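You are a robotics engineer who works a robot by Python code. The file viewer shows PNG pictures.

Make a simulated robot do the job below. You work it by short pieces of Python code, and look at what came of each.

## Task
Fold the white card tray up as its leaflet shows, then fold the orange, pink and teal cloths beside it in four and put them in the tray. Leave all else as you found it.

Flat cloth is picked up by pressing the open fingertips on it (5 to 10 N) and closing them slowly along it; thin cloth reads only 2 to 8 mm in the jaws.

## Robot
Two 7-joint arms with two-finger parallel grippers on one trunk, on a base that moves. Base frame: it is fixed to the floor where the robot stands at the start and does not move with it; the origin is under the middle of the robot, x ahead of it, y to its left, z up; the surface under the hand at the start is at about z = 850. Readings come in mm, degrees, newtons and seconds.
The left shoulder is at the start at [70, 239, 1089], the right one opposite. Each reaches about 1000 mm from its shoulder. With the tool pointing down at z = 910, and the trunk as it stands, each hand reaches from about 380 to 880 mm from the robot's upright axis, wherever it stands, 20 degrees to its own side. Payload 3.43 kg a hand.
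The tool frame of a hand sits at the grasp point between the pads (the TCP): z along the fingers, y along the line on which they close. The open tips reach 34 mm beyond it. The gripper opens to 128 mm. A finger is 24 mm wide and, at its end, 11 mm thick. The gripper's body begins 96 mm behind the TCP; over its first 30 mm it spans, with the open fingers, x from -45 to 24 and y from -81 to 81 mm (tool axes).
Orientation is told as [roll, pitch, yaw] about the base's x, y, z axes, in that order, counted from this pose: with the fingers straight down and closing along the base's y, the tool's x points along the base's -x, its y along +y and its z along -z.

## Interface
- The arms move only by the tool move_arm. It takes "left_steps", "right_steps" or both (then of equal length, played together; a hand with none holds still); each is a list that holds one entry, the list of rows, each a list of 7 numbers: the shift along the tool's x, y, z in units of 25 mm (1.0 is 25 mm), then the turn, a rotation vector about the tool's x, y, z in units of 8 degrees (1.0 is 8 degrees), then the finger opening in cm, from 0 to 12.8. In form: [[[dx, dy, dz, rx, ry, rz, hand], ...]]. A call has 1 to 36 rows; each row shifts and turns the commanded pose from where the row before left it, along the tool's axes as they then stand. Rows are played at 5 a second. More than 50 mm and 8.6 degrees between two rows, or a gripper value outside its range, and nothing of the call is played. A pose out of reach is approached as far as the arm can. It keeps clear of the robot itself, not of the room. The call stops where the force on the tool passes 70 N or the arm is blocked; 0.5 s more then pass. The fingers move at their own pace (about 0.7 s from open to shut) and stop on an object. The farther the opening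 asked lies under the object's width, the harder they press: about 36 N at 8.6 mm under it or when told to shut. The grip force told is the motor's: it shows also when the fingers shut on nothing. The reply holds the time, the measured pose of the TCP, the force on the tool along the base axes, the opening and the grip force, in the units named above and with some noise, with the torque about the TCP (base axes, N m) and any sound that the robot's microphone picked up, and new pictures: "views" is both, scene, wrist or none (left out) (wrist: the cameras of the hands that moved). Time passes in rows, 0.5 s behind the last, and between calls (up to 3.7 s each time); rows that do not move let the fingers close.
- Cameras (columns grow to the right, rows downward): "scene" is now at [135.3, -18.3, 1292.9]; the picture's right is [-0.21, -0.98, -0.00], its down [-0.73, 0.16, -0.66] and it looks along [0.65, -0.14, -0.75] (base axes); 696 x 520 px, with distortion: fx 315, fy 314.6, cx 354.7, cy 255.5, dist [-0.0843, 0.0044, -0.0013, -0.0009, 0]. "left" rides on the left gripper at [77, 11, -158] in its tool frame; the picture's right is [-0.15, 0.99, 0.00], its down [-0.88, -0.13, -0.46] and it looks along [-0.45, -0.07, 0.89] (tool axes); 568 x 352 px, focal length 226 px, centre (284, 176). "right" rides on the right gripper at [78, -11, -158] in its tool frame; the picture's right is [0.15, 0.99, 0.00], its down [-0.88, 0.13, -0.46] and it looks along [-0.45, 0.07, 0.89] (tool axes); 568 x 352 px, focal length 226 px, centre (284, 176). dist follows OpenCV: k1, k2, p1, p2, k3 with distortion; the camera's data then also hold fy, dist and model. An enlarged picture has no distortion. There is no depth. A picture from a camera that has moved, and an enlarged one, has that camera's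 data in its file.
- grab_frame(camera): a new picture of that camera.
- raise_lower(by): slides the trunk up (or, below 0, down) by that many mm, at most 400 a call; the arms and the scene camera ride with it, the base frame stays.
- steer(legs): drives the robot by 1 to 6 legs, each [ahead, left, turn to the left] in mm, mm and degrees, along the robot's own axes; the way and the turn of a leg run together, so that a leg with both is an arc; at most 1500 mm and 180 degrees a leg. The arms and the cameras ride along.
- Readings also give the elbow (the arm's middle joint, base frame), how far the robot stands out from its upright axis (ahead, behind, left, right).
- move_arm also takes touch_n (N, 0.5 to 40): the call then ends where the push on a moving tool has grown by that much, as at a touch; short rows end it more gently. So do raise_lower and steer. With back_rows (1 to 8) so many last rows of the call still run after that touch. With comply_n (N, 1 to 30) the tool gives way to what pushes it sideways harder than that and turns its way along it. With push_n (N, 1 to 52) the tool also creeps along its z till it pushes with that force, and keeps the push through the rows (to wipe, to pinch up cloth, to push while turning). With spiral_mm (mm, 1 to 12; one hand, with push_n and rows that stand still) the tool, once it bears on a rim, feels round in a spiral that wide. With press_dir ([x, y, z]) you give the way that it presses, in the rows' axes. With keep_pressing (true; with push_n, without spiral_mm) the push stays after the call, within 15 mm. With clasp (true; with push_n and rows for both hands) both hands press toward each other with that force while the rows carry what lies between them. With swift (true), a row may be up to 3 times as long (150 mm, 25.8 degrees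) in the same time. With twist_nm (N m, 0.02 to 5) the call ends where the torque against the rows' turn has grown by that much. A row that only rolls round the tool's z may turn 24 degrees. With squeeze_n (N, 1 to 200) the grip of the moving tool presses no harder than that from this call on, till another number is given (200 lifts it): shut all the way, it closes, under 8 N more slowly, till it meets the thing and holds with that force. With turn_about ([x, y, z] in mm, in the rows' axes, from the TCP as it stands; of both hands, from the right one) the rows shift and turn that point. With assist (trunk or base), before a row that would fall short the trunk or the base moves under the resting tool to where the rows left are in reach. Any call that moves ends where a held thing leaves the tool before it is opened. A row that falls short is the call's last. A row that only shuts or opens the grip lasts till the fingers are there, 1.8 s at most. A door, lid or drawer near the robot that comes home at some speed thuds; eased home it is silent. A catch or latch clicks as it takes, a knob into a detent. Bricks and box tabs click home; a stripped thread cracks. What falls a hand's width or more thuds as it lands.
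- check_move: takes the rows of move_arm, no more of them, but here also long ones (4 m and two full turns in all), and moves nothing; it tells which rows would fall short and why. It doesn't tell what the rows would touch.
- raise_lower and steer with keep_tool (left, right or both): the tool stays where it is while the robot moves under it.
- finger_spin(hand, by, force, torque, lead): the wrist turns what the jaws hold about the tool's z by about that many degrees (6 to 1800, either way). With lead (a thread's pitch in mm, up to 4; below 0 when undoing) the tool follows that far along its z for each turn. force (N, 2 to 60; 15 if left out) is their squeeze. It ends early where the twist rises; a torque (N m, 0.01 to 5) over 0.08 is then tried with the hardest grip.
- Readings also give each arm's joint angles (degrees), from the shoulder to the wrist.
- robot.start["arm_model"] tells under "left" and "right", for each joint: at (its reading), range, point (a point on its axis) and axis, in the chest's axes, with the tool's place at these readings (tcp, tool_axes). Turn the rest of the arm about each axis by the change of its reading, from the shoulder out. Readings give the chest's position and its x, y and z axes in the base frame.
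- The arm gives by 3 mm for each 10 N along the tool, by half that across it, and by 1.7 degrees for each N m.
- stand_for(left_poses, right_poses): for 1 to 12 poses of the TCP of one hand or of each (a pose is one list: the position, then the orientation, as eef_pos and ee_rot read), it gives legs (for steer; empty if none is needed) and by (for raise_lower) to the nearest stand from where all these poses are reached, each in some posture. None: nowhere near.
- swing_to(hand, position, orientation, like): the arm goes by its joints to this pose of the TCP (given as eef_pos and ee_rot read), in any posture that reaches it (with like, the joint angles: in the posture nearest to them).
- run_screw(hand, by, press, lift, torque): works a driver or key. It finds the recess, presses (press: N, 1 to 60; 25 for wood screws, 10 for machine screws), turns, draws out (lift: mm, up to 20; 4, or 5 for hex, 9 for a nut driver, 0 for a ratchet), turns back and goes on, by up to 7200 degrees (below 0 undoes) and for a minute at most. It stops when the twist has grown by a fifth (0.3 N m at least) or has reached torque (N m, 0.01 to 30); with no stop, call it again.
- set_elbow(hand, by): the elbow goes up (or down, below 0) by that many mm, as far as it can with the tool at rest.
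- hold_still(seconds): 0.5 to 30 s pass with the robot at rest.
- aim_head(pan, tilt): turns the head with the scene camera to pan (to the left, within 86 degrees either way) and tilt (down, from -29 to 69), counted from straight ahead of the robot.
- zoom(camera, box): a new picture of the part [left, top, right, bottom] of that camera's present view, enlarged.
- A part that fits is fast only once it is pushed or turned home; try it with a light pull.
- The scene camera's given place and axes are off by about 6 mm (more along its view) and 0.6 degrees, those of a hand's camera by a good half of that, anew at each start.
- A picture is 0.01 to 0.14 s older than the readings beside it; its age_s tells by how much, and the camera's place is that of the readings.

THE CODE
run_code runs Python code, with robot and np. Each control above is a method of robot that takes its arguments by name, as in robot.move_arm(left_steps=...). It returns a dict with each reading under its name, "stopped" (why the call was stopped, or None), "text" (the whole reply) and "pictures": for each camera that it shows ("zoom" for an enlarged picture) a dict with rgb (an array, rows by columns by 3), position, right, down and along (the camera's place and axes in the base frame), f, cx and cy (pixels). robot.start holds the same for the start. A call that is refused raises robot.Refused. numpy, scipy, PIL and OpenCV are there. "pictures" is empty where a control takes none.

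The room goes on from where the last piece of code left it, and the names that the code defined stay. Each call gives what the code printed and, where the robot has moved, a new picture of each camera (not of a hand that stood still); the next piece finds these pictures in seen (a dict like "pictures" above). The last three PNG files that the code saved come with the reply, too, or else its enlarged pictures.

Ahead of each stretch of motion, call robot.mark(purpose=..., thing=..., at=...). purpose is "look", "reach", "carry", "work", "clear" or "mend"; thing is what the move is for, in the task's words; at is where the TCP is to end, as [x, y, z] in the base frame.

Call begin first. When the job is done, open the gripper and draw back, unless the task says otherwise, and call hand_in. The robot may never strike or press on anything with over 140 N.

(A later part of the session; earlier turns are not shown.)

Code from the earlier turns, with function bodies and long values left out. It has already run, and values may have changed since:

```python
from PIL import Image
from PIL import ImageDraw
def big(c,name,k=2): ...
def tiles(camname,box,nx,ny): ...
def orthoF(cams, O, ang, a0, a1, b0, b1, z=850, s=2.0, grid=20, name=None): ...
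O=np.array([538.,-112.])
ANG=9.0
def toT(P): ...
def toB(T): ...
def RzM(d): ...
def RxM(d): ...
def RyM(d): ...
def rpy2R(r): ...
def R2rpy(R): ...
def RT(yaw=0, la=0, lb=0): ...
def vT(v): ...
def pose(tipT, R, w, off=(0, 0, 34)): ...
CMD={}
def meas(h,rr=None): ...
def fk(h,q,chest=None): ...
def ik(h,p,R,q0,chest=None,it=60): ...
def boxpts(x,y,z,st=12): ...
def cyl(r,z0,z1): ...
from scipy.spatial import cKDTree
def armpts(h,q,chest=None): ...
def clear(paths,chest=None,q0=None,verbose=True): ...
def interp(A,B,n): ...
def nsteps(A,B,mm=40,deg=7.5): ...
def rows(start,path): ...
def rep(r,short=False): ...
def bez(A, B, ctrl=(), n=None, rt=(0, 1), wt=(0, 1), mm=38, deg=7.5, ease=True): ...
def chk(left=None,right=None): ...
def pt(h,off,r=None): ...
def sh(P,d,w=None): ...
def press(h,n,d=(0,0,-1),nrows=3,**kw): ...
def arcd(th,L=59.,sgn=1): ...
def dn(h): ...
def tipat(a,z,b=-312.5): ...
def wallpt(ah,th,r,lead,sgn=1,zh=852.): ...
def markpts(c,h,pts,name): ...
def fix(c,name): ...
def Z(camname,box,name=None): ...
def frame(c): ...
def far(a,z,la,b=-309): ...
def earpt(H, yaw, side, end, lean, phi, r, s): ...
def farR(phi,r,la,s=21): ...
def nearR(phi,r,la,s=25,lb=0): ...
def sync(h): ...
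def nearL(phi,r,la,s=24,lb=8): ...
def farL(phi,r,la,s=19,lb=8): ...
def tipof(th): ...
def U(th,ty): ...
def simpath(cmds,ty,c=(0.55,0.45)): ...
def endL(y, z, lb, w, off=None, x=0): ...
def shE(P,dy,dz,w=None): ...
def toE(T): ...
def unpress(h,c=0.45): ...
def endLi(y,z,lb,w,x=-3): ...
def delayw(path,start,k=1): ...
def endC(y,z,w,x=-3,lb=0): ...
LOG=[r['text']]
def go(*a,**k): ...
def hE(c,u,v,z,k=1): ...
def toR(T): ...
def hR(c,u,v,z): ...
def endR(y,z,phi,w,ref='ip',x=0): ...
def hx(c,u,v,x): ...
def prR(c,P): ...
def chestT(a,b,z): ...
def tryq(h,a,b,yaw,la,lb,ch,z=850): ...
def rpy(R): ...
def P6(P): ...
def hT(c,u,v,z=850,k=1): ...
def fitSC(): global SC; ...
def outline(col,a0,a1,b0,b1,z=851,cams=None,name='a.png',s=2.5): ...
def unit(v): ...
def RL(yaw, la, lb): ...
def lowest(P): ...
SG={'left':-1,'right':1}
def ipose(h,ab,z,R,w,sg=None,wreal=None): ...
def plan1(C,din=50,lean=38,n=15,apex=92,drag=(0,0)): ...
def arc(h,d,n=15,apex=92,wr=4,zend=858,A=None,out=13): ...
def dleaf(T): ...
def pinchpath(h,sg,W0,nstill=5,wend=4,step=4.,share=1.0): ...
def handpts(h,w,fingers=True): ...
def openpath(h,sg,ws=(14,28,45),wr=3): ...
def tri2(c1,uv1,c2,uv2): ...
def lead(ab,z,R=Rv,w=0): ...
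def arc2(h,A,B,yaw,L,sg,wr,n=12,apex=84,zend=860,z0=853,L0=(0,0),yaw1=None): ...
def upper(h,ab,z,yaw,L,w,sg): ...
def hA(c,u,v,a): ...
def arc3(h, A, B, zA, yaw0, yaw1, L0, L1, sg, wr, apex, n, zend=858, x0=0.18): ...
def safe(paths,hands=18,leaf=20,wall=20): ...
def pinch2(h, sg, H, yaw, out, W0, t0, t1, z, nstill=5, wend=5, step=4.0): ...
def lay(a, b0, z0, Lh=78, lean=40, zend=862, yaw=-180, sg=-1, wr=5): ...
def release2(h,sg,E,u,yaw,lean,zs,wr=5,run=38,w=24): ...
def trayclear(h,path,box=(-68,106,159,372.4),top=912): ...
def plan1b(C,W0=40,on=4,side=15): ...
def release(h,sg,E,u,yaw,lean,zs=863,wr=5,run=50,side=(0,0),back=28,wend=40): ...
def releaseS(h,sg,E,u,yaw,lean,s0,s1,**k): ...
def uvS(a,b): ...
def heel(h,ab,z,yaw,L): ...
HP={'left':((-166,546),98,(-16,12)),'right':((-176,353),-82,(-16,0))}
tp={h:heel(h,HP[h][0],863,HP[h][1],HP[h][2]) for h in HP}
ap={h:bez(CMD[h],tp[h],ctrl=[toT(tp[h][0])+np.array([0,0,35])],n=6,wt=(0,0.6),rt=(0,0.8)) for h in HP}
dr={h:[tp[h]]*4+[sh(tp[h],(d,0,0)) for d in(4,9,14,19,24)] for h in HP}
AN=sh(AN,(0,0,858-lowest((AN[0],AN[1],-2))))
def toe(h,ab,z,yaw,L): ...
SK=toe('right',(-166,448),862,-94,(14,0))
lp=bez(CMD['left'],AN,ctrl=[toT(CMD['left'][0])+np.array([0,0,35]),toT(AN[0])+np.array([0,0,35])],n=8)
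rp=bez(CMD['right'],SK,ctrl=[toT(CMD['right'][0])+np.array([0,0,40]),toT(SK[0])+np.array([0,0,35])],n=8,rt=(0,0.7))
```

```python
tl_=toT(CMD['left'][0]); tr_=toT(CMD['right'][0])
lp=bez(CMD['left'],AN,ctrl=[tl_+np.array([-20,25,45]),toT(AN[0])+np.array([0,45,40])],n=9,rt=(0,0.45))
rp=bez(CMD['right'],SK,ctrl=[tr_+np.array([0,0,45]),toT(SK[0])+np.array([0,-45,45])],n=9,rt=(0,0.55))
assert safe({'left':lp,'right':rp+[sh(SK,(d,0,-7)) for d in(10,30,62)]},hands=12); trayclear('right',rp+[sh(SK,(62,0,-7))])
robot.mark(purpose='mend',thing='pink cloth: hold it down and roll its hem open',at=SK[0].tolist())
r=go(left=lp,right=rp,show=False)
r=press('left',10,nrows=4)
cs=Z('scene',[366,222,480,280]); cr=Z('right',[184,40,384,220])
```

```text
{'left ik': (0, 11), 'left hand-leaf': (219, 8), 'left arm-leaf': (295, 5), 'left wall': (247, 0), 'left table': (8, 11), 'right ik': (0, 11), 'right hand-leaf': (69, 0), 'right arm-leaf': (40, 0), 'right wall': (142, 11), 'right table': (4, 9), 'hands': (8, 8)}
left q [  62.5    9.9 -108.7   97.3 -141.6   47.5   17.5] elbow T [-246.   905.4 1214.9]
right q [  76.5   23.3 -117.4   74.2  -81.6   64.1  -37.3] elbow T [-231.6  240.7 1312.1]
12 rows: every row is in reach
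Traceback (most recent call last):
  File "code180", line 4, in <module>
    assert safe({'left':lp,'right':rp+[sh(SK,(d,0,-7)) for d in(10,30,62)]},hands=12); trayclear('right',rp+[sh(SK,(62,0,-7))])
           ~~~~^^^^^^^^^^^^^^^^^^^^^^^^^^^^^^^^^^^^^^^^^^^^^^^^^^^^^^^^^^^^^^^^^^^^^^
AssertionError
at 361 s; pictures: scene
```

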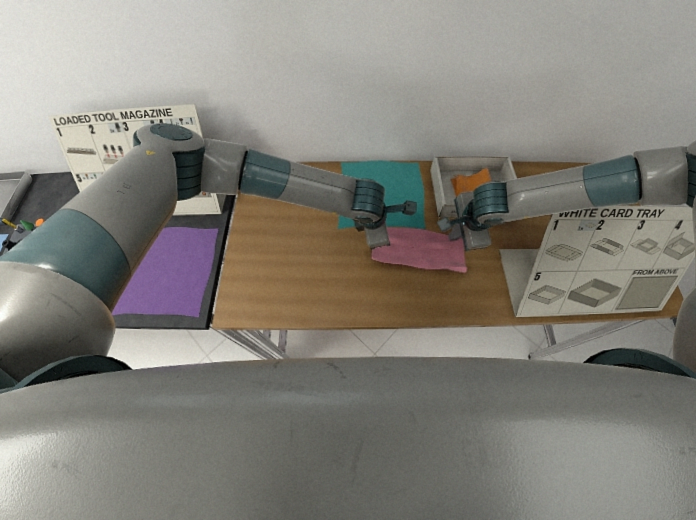

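```python
def closest(PL,PR):
    a=handpts('left',PL[2]); b=handpts('right',PR[2]); Wa=a@PL[1].T+PL[0]; Wb=b@PR[1].T+PR[0]
    d,i=cKDTree(Wa).query(Wb); j=d.argmin(); return round(d[j]),a[i[j]],b[j]
print(closest(AN,SK))
AN=heel('left',(-216,464),862,90,(-18,30)); AN=sh(AN,(0,0,858-lowest((AN[0],AN[1],-2))))
SK=toe('right',(-165,448),862,-94,(16,0)); print(closest(AN,SK))
lp=bez(CMD['left'],AN,ctrl=[tl_+np.array([-20,25,45]),toT(AN[0])+np.array([0,45,40])],n=9,rt=(0,0.45))
rp=bez(CMD['right'],SK,ctrl=[tr_+np.array([0,0,45]),toT(SK[0])+np.array([0,-45,45])],n=9,rt=(0,0.55))
assert safe({'left':lp,'right':rp+[sh(SK,(d,0,-7)) for d in(10,30,62)]},hands=11); trayclear('right',rp+[sh(SK,(62,0,-7))])
robot.mark(purpose='mend',thing='pink cloth: hold it down and roll its hem open',at=SK[0].tolist())
r=go(left=lp,right=rp,show=False)
r=press('left',10,nrows=4)
cs=Z('scene',[366,222,480,280]); cr=Z('right',[184,40,384,220])
```

```text
(8, array([  0., -11.,  34.]), array([ 12., -11.,  34.]))
(15, array([  0., -11.,  34.]), array([ 12., -11.,  34.]))
{'left ik': (0, 11), 'left hand-leaf': (221, 8), 'left arm-leaf': (294, 6), 'left wall': (250, 0), 'left table': (8, 11), 'right ik': (0, 11), 'right hand-leaf': (69, 0), 'right arm-leaf': (41, 0), 'right wall': (130, 11), 'right table': (4, 9), 'hands': (15, 8)}
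left q [  59.2   11.5 -108.2  101.1 -154.6   50.6   23.4] elbow T [-259.7  917.2 1194.4]
right q [  76.2   22.3 -117.2   71.3  -79.    65.9  -39.9] elbow T [-229.8  247.8 1309.3]
12 rows: every row is in reach
tray clearance 51
t 364.0 stopped: None
  left tipT [-207.7  464.9  859.5] rpy [-20.1  29.4  93.6] w 0.0 gf 27.8 F_T [-1.4  2.9 12.8] M_T [-0.11, -0.09, 0.07] cmd-meas [0. 0. 0.]
  right tipT [-174.   449.4  864.7] rpy [-16.1  -1.2 -84.9] w 0.0 gf 28.0 F_T [-0.1  0.7  0.3] M_T [-0.13, -0.03, 0.0] cmd-meas [ 0.3 -0.8 -0.2]
  > left joints allow a turn about the tool's z of: [230.0, -210.0]
  > stops so far: 2, the hardest at 85 N
at 364 s; pictures: scene, right, left, 833_zoom.png, 834_zoom.png
```

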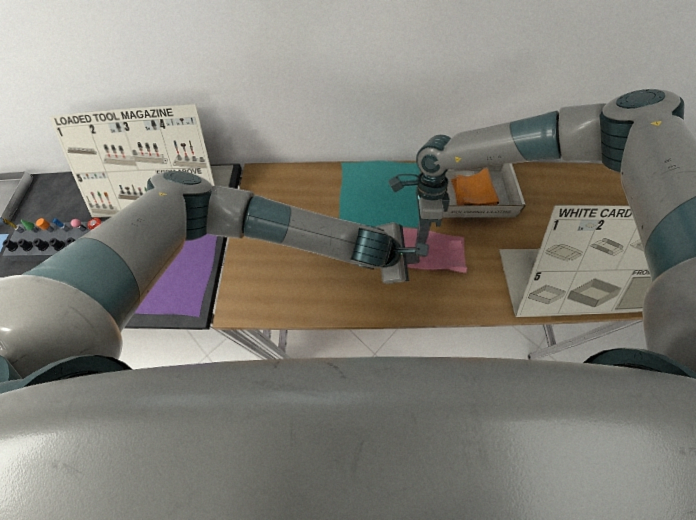

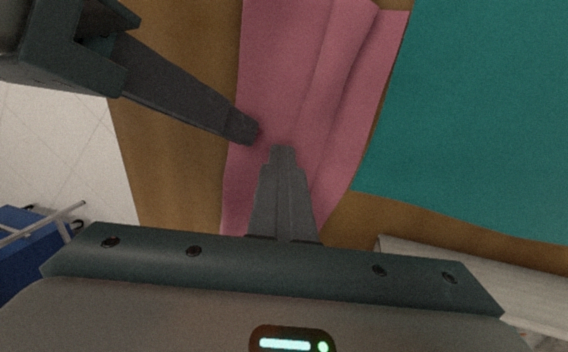

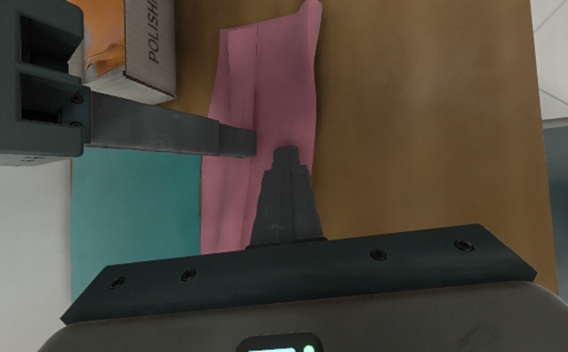

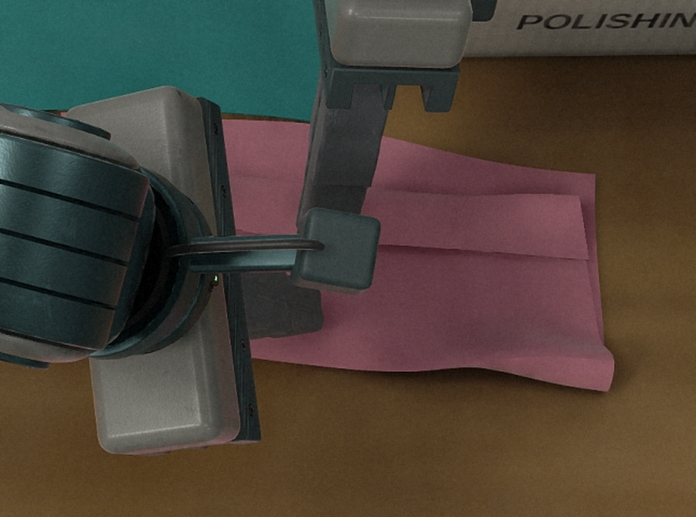

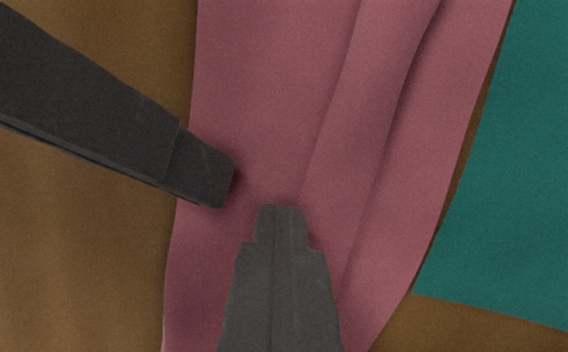

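```python
c=frame('scene'); big(c,'s.png',2)
Z('scene',[340,195,500,300],'z.png')
c=frame('right'); big(c,'r.png',2)
```

```text
at 364 s; pictures: s.png, z.png, r.png
```

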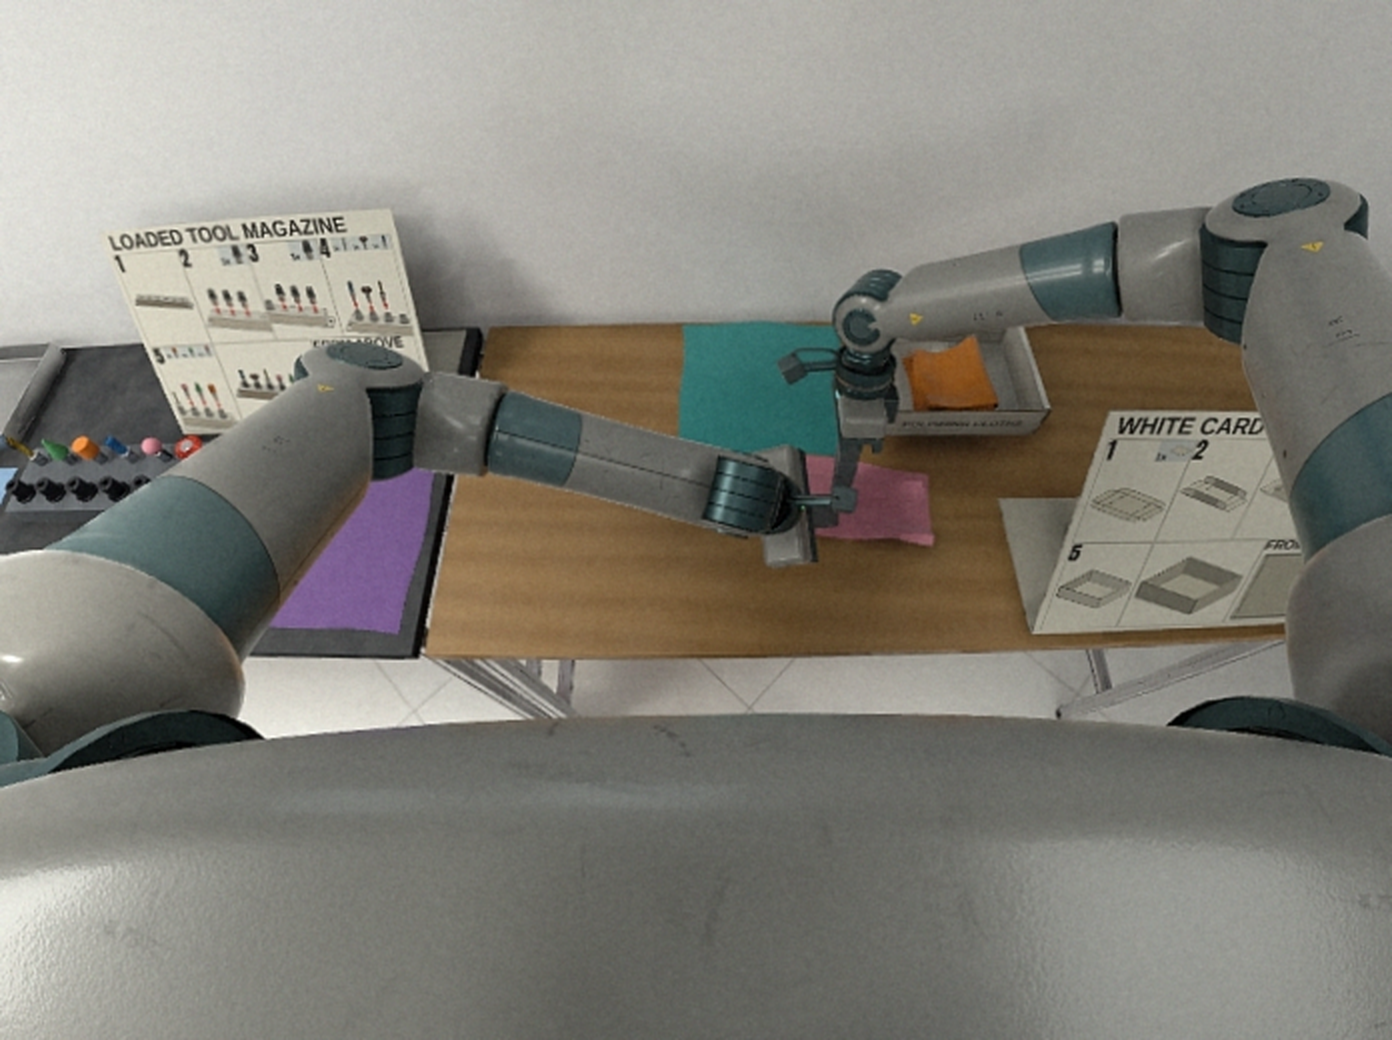

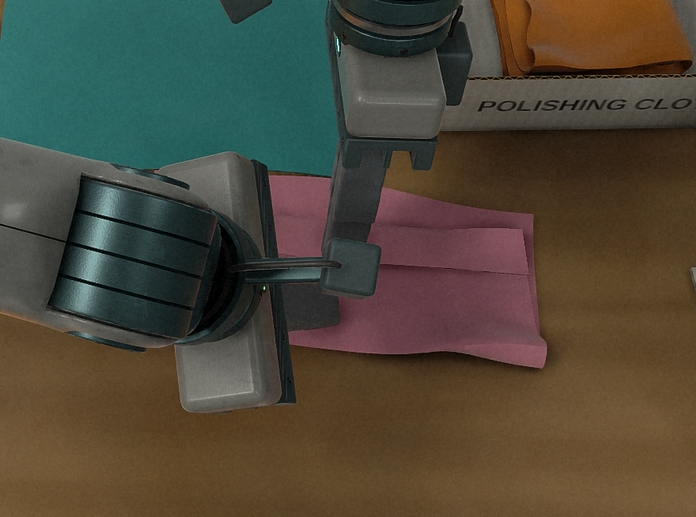

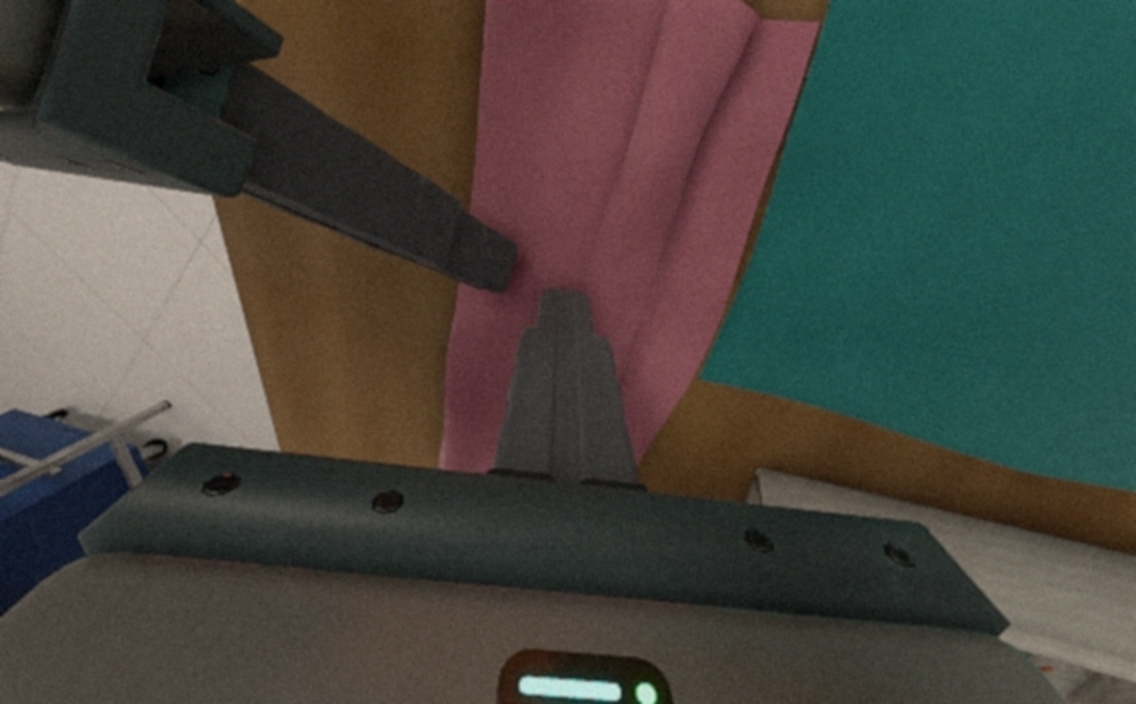

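```python
P=[SK]*4+[sh(SK,(d,-d*0.0,0)) for d in (4,9,15,22,29,36,43,50,56,60)]
print(toT(SK[0]+SK[1]@np.array([0,0,34.])))
R=CMD['right'][1]
robot.mark(purpose='work',thing='pink cloth: smooth the hem out',at=P[-1][0].tolist())
r=go(right=P,push_n=5,press_dir=(R.T@np.array([0,0,-1.])).tolist())
Z('scene',[340,195,500,300],'z.png')
c=frame('right'); big(c,'r.png',2)
c=frame('left'); big(c,'l.png',2)
```

```text
[-173.6  448.6  864.5]
t 367.2 stopped: None
  left tipT [-206.3  464.6  859.6] rpy [-20.4  29.4  93.5] w 0.0 gf 28.6 F_T [1.8 1.  9. ] M_T [-0.16, -0.19, 0.07] cmd-meas [-1.3  0.3 -0.1]
  right tipT [-115.4  450.2  853.6] rpy [-16.6  -1.1 -84.8] w 0.0 gf 27.8 F_T [-4.2  0.7  5.9] M_T [-0.19, 0.04, 0.05] cmd-meas [0. 0. 0.]
  > right joints allow a turn about the tool's z of: [220.0, -130.0]
  > stops so far: 2, the hardest at 85 N
at 367 s; pictures: scene, right, z.png, r.png, l.png
```

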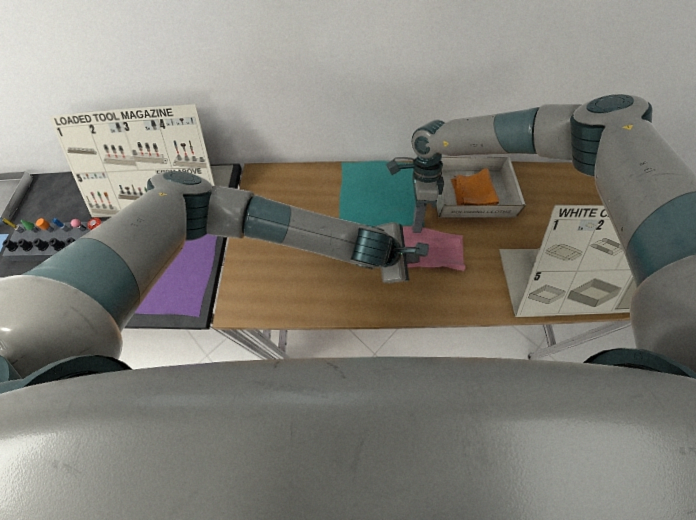

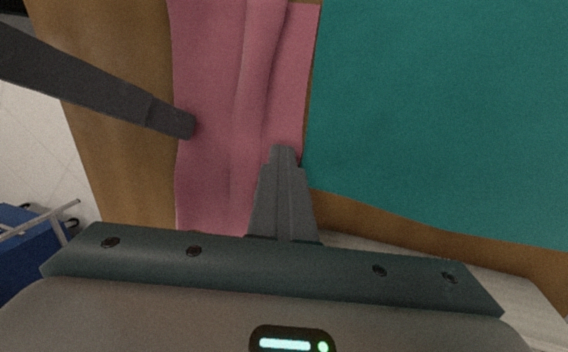

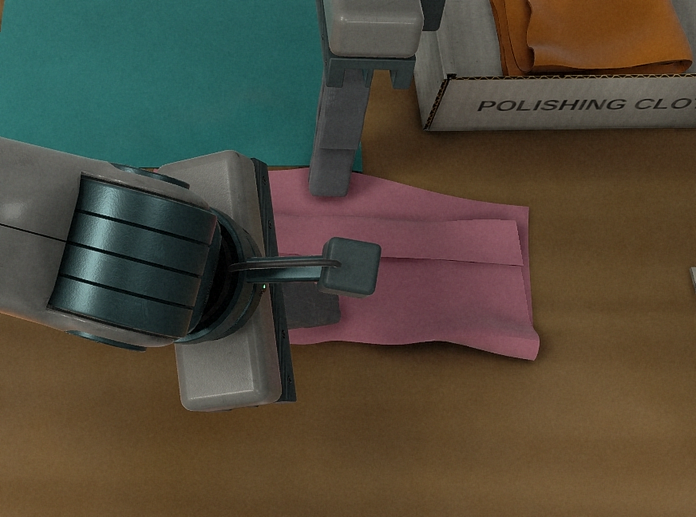

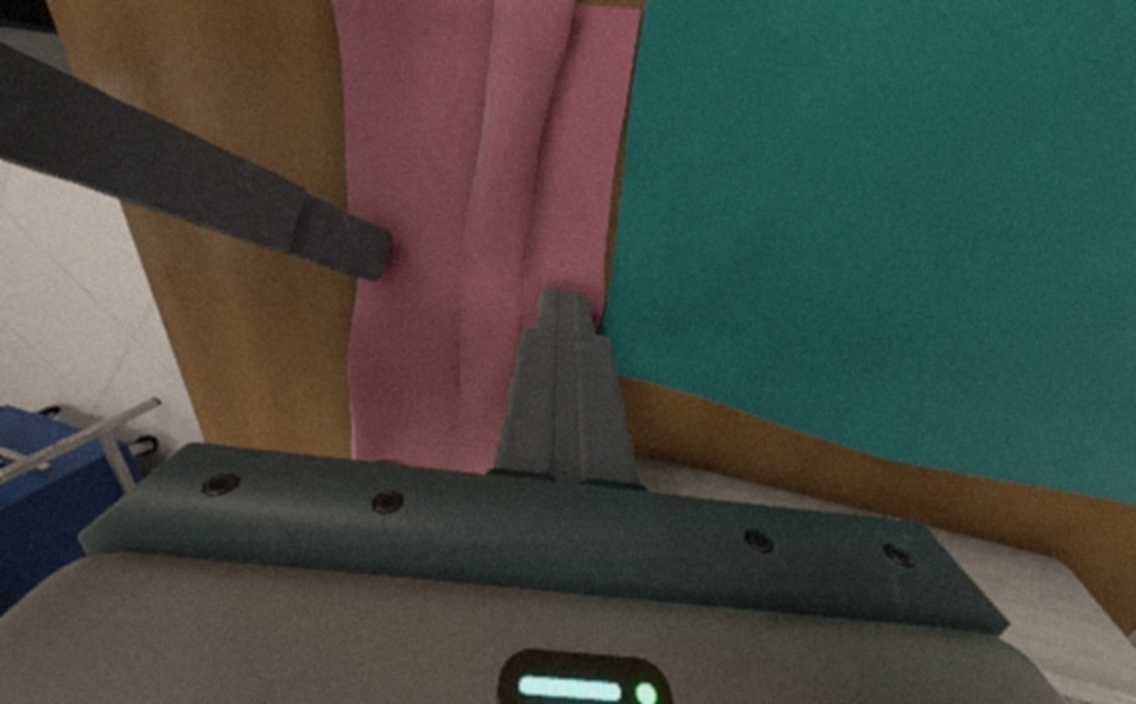

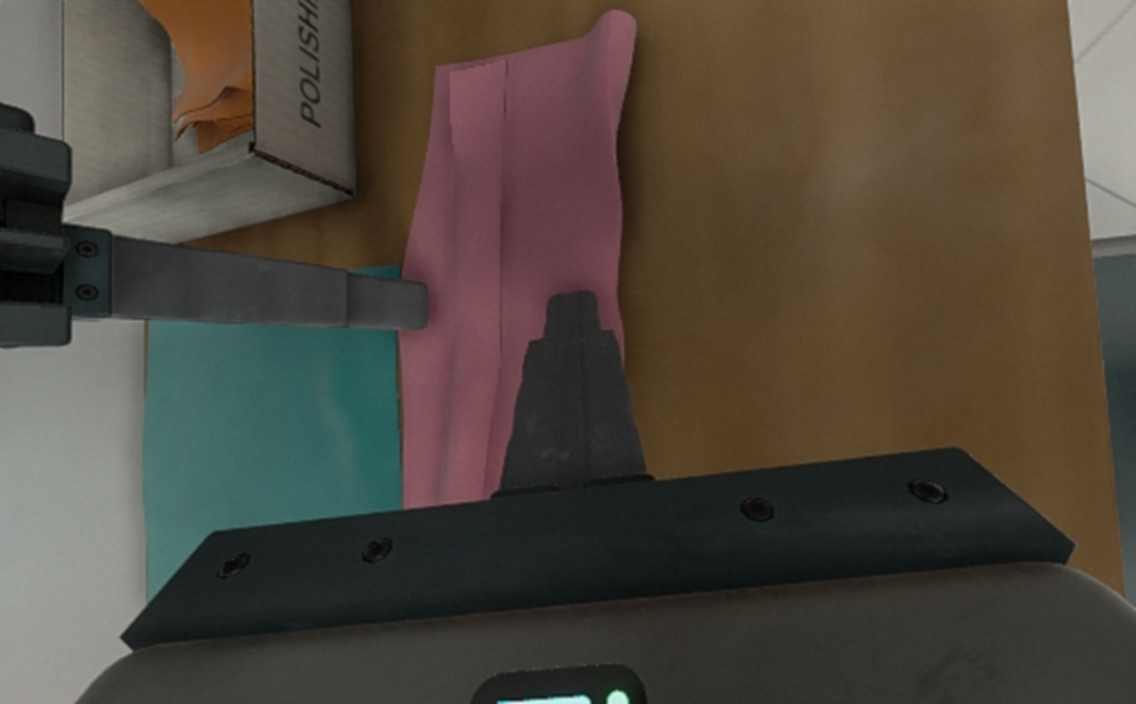

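```python
cs=Z('scene',[430,225,475,275],'a.png')
cl=Z('left',[200,0,330,80],'b.png')
cr=Z('right',[150,0,340,120],'c.png')
for k in range(-8,0):
    t=LOG[k].split('\n'); print([l for l in t if l.startswith(('clock','left_eef','right_eef','left_ee_rot','right_ee_rot','left_wrist','right_wrist','left_gripper_w','right_gripper_w'))])
```

```text
['clock: 348.7', 'left_eef_pos: [143.0, 389.3, 885.8]', 'left_ee_rot: [0.1, 2.2, 97.9]', 'left_wrist_force: [-2.9, -1.4, 9.4]', 'left_gripper_width: 1.9', 'right_eef_pos: [158.5, 179.3, 888.8]', 'right_ee_rot: [-0.1, 7.2, -82.5]', 'right_wrist_force: [-1.0, 0.9, -0.1]', 'right_gripper_width: 2.4']
['clock: 351.7', 'left_eef_pos: [306.1, 409.8, 896.2]', 'left_ee_rot: [33.6, 5.7, 99.8]', 'left_wrist_force: [0.6, -2.2, 0.1]', 'left_gripper_width: 1.9', 'right_eef_pos: [336.7, 195.6, 895.5]', 'right_ee_rot: [-34.2, 4.5, -83.8]', 'right_wrist_force: [-1.1, 5.0, 0.5]', 'right_gripper_width: 2.4']
['clock: 355.5', 'left_eef_pos: [339.5, 431.5, 947.6]', 'left_ee_rot: [-0.4, 10.7, 97.8]', 'left_wrist_force: [-0.3, 0.1, -0.2]', 'left_gripper_width: 25.9', 'right_eef_pos: [362.1, 201.0, 947.9]', 'right_ee_rot: [0.3, -2.2, -82.5]', 'right_wrist_force: [0.4, 0.1, 0.3]', 'right_gripper_width: 26.5']
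['clock: 358.1', 'left_eef_pos: [288.0, 410.6, 895.0]', 'left_ee_rot: [-14.6, 14.0, 105.1]', 'left_wrist_force: [-0.9, -0.4, -0.2]', 'left_gripper_width: 0.0', 'right_eef_pos: [309.2, 207.9, 895.7]', 'right_ee_rot: [16.1, -2.5, -73.6]', 'right_wrist_force: [0.8, -1.1, 1.0]', 'right_gripper_width: 0.0']
['clock: 360.5', 'left_eef_pos: [313.6, 413.1, 890.8]', 'left_ee_rot: [-14.5, 14.0, 105.1]', 'left_wrist_force: [-1.2, -0.9, 0.4]', 'left_gripper_width: 0.0', 'right_eef_pos: [334.9, 212.2, 890.2]', 'right_ee_rot: [16.1, -2.5, -73.6]', 'right_wrist_force: [0.1, -1.5, 0.6]', 'right_gripper_width: 0.0']
['clock: 362.8', 'left_eef_pos: [247.5, 329.6, 894.0]', 'left_ee_rot: [-19.8, 29.0, 93.9]', 'left_wrist_force: [-0.5, -0.2, -0.6]', 'left_gripper_width: 0.0', 'right_eef_pos: [306.2, 305.5, 897.8]', 'right_ee_rot: [-16.2, -1.2, -84.9]', 'right_wrist_force: [0.2, 0.9, 0.6]', 'right_gripper_width: 0.0']
['clock: 364.0', 'left_eef_pos: [247.5, 329.6, 887.3]', 'left_ee_rot: [-20.1, 29.4, 93.6]', 'left_wrist_force: [-1.8, 2.7, 12.8]', 'left_gripper_width: 0.0', 'right_eef_pos: [305.2, 306.2, 897.4]', 'right_ee_rot: [-16.1, -1.2, -84.9]', 'right_wrist_force: [-0.2, 0.7, 0.3]', 'right_gripper_width: 0.0']
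['clock: 367.2', 'left_eef_pos: [248.8, 329.5, 887.4]', 'left_ee_rot: [-20.4, 29.4, 93.5]', 'left_wrist_force: [1.6, 1.3, 9.0]', 'left_gripper_width: 0.0', 'right_eef_pos: [363.2, 316.1, 886.2]', 'right_ee_rot: [-16.6, -1.1, -84.8]', 'right_wrist_force: [-4.3, 0.0, 5.9]', 'right_gripper_width: 0.0']
at 367 s; pictures: a.png, b.png, c.png
```

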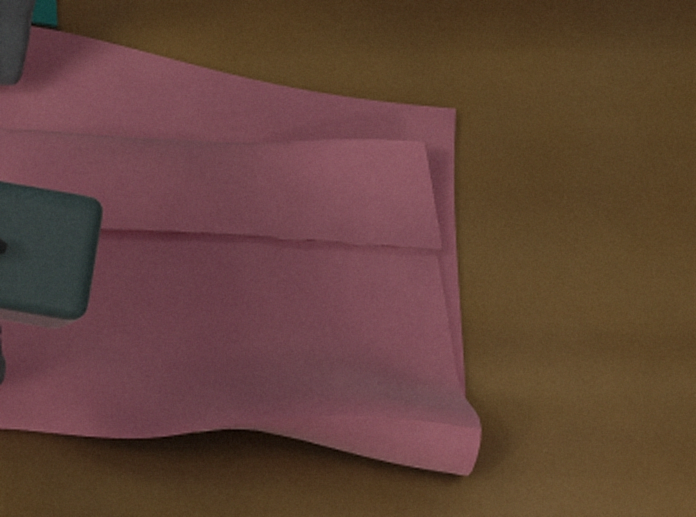

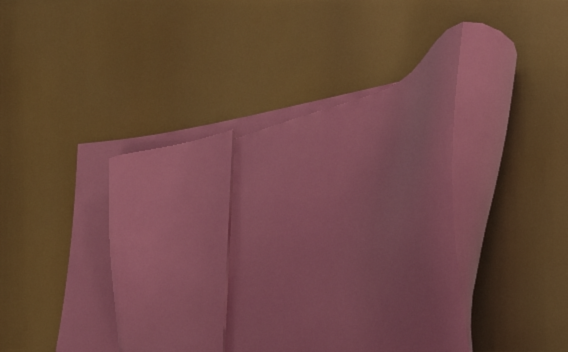

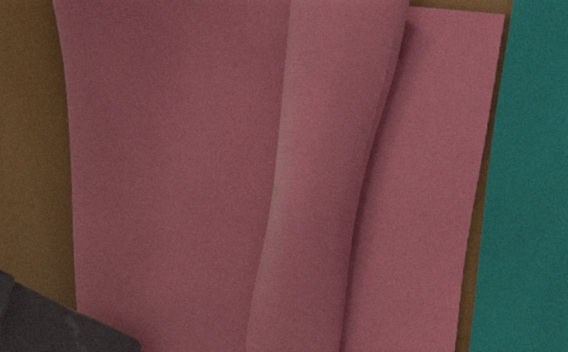

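```python
print('FR bottom',tri2(cs,(455,108),cl,(78,144)))
print('hem fold corner',tri2(cs,(424,141),cl,(109,157)))
print('hem free corner',tri2(cs,(441,248),cl,(233,130)))
print('spine loop',tri2(cs,(481,430),cl,(463,22)))
for z in (853,856):
    print(z,[np.round(hT(cs,u,v,z),1).tolist() for u,v in ((441,248),(300,239),(105,229))])
    print(z,[np.round(hT(cr,u,v,z),1).tolist() for u,v in ((290,2),(275,180),(250,330),(408,8),(358,200),(343,340),(504,15),(458,345),(60,10),(78,300))])
```

```text
FR bottom [-138.8  328.1  864.8]
hem fold corner [-154.   341.6  873.9]
hem free corner [-181.4  339.3  866.1]
spine loop [-236.2  339.8  872.5]
853 [[-175.7, 334.4, 853.0], [-172.3, 371.1, 853.0], [-168.3, 422.2, 853.0]]
853 [[-150.5, 565.4, 853.0], [-154.7, 525.9, 853.0], [-163.2, 484.3, 853.0], [-120.2, 564.9, 853.0], [-130.4, 523.0, 853.0], [-133.0, 485.4, 853.0], [-97.2, 564.2, 853.0], [-98.7, 488.8, 853.0], [-217.9, 562.1, 853.0], [-224.5, 485.7, 853.0]]
856 [[-177.3, 335.5, 856.0], [-173.9, 372.1, 856.0], [-169.9, 423.1, 856.0]]
856 [[-149.1, 564.8, 856.0], [-153.2, 526.0, 856.0], [-161.6, 485.0, 856.0], [-119.3, 564.3, 856.0], [-129.3, 523.1, 856.0], [-131.9, 486.1, 856.0], [-96.7, 563.6, 856.0], [-98.1, 489.4, 856.0], [-215.4, 561.6, 856.0], [-221.9, 486.4, 856.0]]
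at 367 s; pictures: none, as the robot has not moved
```

```python
cz=Z('scene',[366,215,480,285]); cr2=Z('right',[130,0,400,250]); cl2=Z('left',[180,0,340,260])
Is=[orthoF([c],O,ANG,-280,-70,300,610,854,2.2,20) for c in (cz,cr2,cl2)]
W=Image.new('RGB',(Is[0].width,Is[0].height*3))
for i,I in enumerate(Is): W.paste(I,(0,i*I.height))
W.save('a.png')
```

```text
at 367 s; pictures: a.png
```

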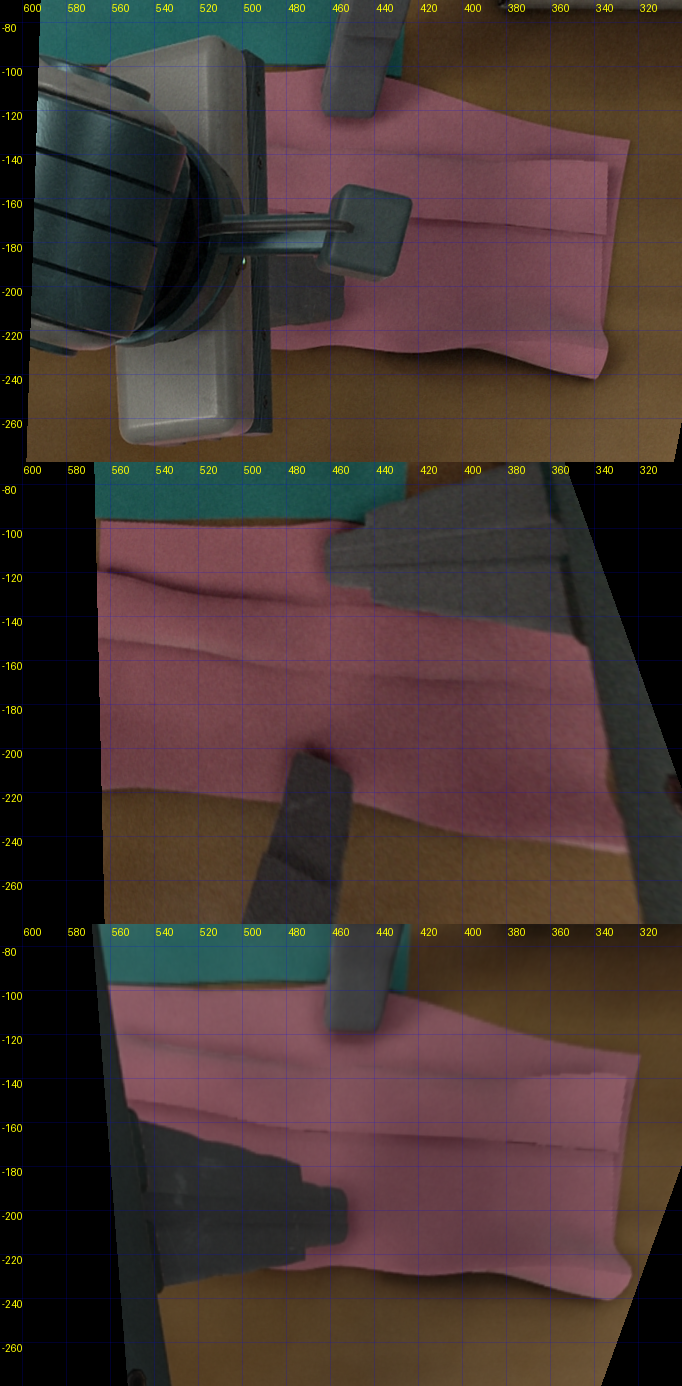

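```python
unpress('left'); unpress('right')
ua=unit(np.array([0.99,-0.133])); W0=38
HR=np.array([-240,361.])+ua*31; HL=np.array([-213,550.])+ua*30
PR=ipose('right',HR,880,RL(-97.7,0,-4),W0); PL=ipose('left',HL,880,RL(82.3,0,8),W0)
tR=toT(CMD['right'][0]); tL=toT(CMD['left'][0]); eR=toT(PR[0]); eL=toT(PL[0])
n=10
pR=bez(CMD['right'],PR,[tR+[0,0,35],tR+[-20,-80,45],eR+[25,0,15]],n=n,rt=(0.2,0.95),wt=(0.3,0.9))
pL=bez(CMD['left'],PL,[tL+[0,0,35],eL+[0,-15,20]],n=n,rt=(0.25,1),wt=(0.3,0.9))
print(max(nsteps(x,y) for p,h in((pR,'right'),(pL,'left')) for x,y in zip([CMD[h]]+p[:-1],p)))
print(safe({'left':pL,'right':pR}))
print([round(lowest(P)) for P in pR],[round(lowest(P)) for P in pL])
```

```text
1
{'left ik': (0, 9), 'left hand-leaf': (221, 0), 'left arm-leaf': (296, 1), 'left wall': (274, 9), 'left table': (2, 0), 'right ik': (0, 9), 'right hand-leaf': (60, 9), 'right arm-leaf': (49, 9), 'right wall': (129, 0), 'right table': (5, 0), 'hands': (21, 9)}
left q [  75.1    7.3 -115.3   94.  -109.    57.    -3.1] elbow T [-210.8  888.2 1298.5]
right q [  79.5   47.9 -123.6  113.2 -115.1   52.3   -7.6] elbow T [-324.8   85.  1348.9]
10 rows: every row is in reach
True
[855, 863, 872, 880, 886, 888, 886, 884, 882, 879] [852, 858, 867, 874, 880, 883, 883, 881, 879, 877]
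at 367 s; pictures: scene
```

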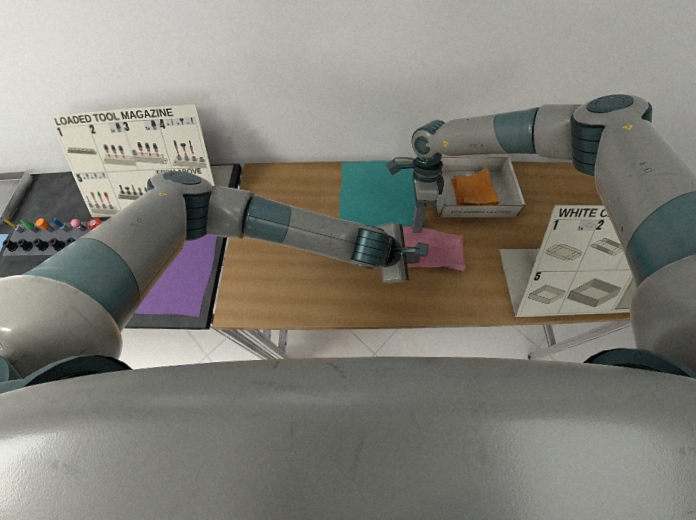

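```python
robot.mark(purpose='mend',thing='pink cloth: take it by the fold to drop the hem open',at=PR[0].tolist())
r=go(left=pL,right=pR)
def views3(a0,a1,b0,b1,z,box,s=2.2,name='a.png'):
    cams=[Z('scene',box),frame('right'),frame('left')]
    Is=[orthoF([c],O,ANG,a0,a1,b0,b1,z,s,20) for c in cams]
    for I in Is:
        d=ImageDraw.Draw(I)
        for h in('left','right'):
            p,R,w=meas(h)
            for sgn in(1,-1):
                q=[toT(p+R@np.array([x,sgn*(w/2+t),34.])) for x,t in((-12,0),(12,0),(12,11),(-12,11))]
                d.polygon([((b1-k[1])*s,(a1-k[0])*s) for k in q],outline='white')
    W=Image.new('RGB',(Is[0].width,Is[0].height*3))
    for i,I in enumerate(Is): W.paste(I,(0,i*I.height))
    W.save(name)
views3(-280,-80,300,610,857,[366,215,480,285])
```

```text
t 369.8 stopped: None
  left tipT [-202.9  548.7  878.4] rpy [-1.   7.8 91.3] w 38.3 gf 0.2 F_T [-0.4  0.8 -0.8] M_T [-0.13, -0.06, 0.03] cmd-meas [ 0.7 -0.1  1.2]
  right tipT [-228.4  358.1  880.5] rpy [  0.    4.  -88.7] w 38.1 gf 0.2 F_T [-0.1  0.2  0.3] M_T [-0.05, -0.01, -0.04] cmd-meas [ 0.7  1.3 -0.3]
  > left joints allow a turn about the tool's z of: [170.0, -220.0]
  > right joints allow a turn about the tool's z of: [190.0, -170.0]
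  > stops so far: 2, the hardest at 85 N
at 370 s; pictures: scene, right, left, a.png
```

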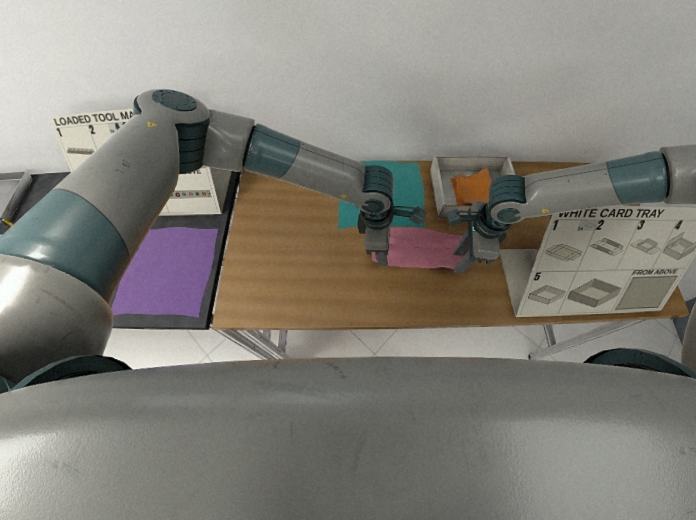

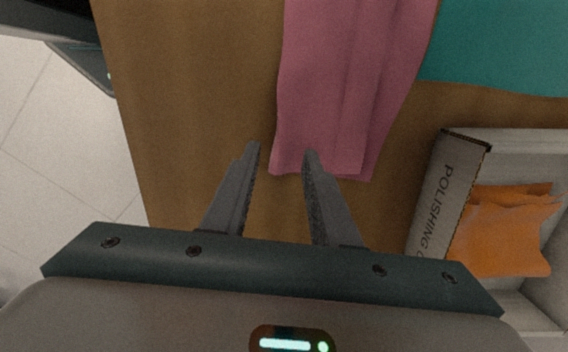

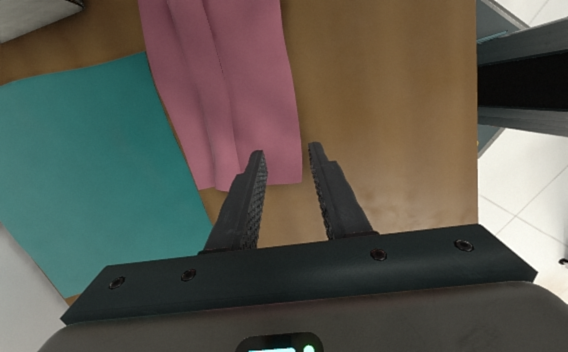

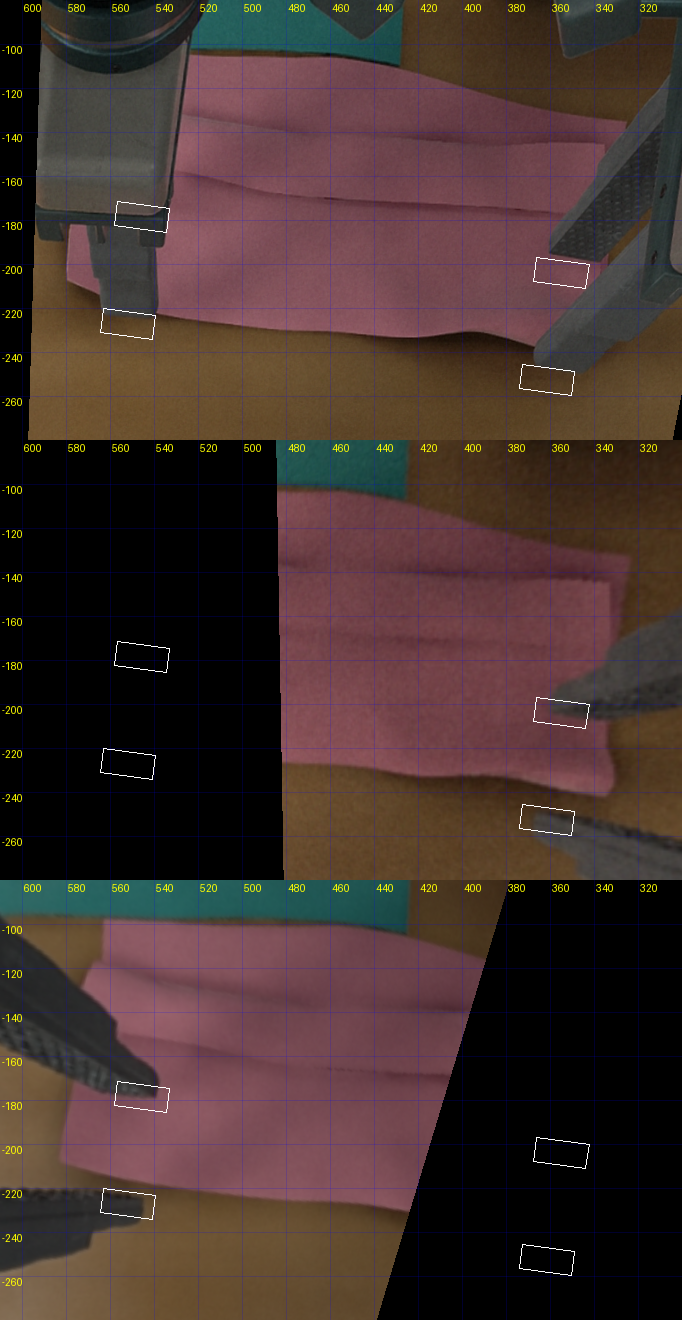

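```python
robot.mark(purpose='mend',thing='pink cloth: pinch the fold',at=sh(CMD['right'],(2,0,-26))[0].tolist())
r=go(left=[sh(CMD['left'],(0,0,-10)),sh(CMD['left'],(0,0,-17))],right=[sh(CMD['right'],(2,0,-10)),sh(CMD['right'],(2,0,-18))],show=False)
qL=pinchpath('left',-1,38,nstill=4,wend=4); qR=pinchpath('right',1,38,nstill=4,wend=4)
r=go(left=qL,right=qR,push_n=7)
Z('scene',[366,215,480,285],'z.png')
cl=Z('left',[200,90,370,200],'l.png'); cr=Z('right',[200,90,370,200],'r.png')
```

```text
t 373.9 stopped: None
  left tipT [-186.9  543.8  853.7] rpy [-0.8  7.8 91.5] w 2.4 gf 36.0 F_T [-2.6 -1.   6.9] M_T [0.05, -0.07, 0.04] cmd-meas [0. 0. 0.]
  right tipT [-210.2  357.9  852.6] rpy [  0.    4.1 -88.7] w 5.4 gf 5.2 F_T [-2.3  1.8  6.6] M_T [-0.03, -0.08, -0.04] cmd-meas [0. 0. 0.]
  > left joints allow a turn about the tool's z of: [170.0, -220.0]
  > right joints allow a turn about the tool's z of: [200.0, -170.0]
  > stops so far: 2, the hardest at 85 N
at 374 s; pictures: scene, right, left, z.png, l.png, r.png
```

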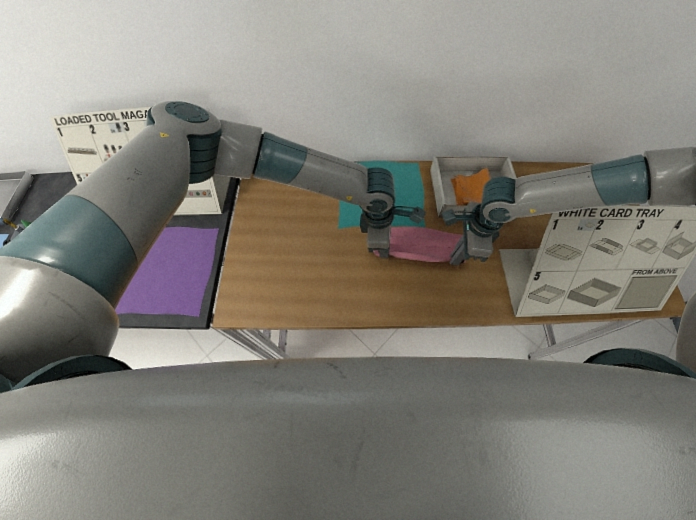

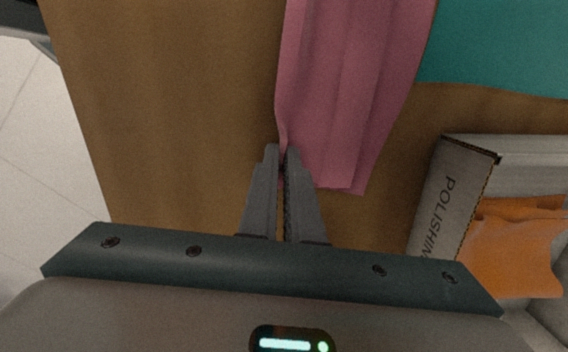

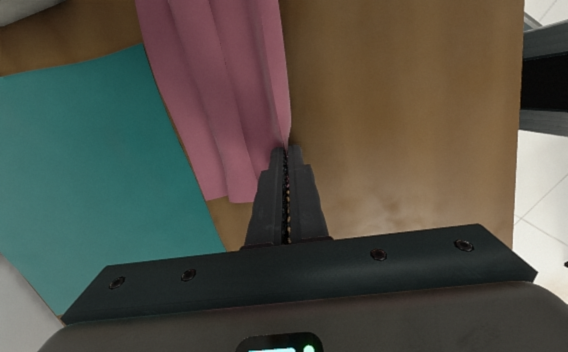

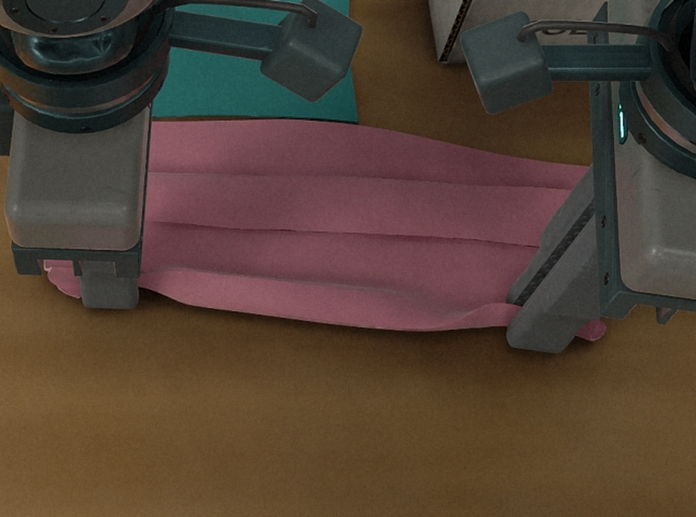

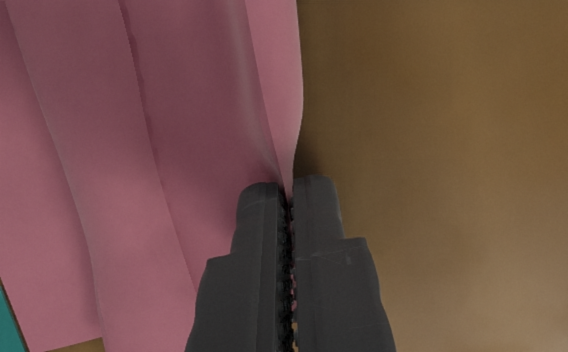

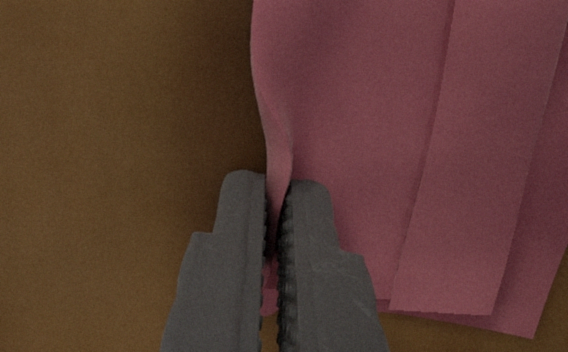

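```python
unpress('left'); unpress('right')
tipR=pt('right',(0,0,34)); tipL=pt('left',(0,0,34)); sep=np.linalg.norm((tipL-tipR)[:2]); print(sep)
UR=pose([-178,425,982],RL(-90,0,-5),0); UL=pose([-178,425+sep-1,982],RL(90,0,9),0)
def two(UL,UR,cL,cR,n,**k):
    return bez(CMD['left'],UL,cL,n=n,**k),bez(CMD['right'],UR,cR,n=n,**k)
tR=toT(CMD['right'][0]); tL=toT(CMD['left'][0])
pL,pR=two(UL,UR,[tL+[8,5,95]],[tR+[12,5,95]],9)
pL+= [pL[-1]]; pR+=[pR[-1]]
ok=safe({'left':pL,'right':pR})
print([round(np.linalg.norm((a[0]+a[1][:,2]*34)-(b[0]+b[1][:,2]*34)),1) for a,b in zip(pL,pR)])
if ok:
    robot.mark(purpose='mend',thing='pink cloth: lift by the fold so the hem drops open',at=UR[0].tolist())
    r=go(left=pL,right=pR)
    Z('scene',[330,180,480,290],'z.png')
    cl=Z('left',[170,0,400,200],'l.png'); cr=Z('right',[170,0,400,200],'r.png')
```

```text
187.37078154209482
{'left ik': (0, 9), 'left hand-leaf': (235, 0), 'left arm-leaf': (302, 0), 'left wall': (253, 4), 'left table': (10, 0), 'right ik': (0, 9), 'right hand-leaf': (56, 0), 'right arm-leaf': (31, 0), 'right wall': (255, 8), 'right table': (10, 0), 'hands': (20, 0)}
left q [  83.9   18.5 -110.   105.3 -102.    61.6    0.1] elbow T [-209.5  968.8 1366.8]
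right q [  89.    42.  -117.5  114.  -101.5   60.   -15.7] elbow T [-286.8  118.6 1401.1]
10 rows: every row is in reach
[np.float64(188.4), np.float64(188.2), np.float64(187.9), np.float64(187.5), np.float64(187.1), np.float64(186.8), np.float64(186.6), np.float64(186.5), np.float64(186.4), np.float64(186.4)]
t 376.4 stopped: None
  left tipT [-177.9  612.1  981.6] rpy [-0.1  8.9 99. ] w 2.4 gf 36.4 F_T [-0.4 -0.1 -0.6] M_T [0.02, -0.04, 0.02] cmd-meas [-0.1 -0.6  0.4]
  right tipT [-178.   424.6  982.5] rpy [ -0.2   5.1 -81. ] w 2.4 gf 36.0 F_T [-0.4  0.5 -0.3] M_T [-0.1, -0.07, -0.07] cmd-meas [-0.2  0.4 -0.5]
  > left joints allow a turn about the tool's z of: [170.0, -180.0]
  > right joints allow a turn about the tool's z of: [190.0, -160.0]
  > stops so far: 2, the hardest at 85 N
at 377 s; pictures: scene, right, left, z.png, l.png, r.png
```

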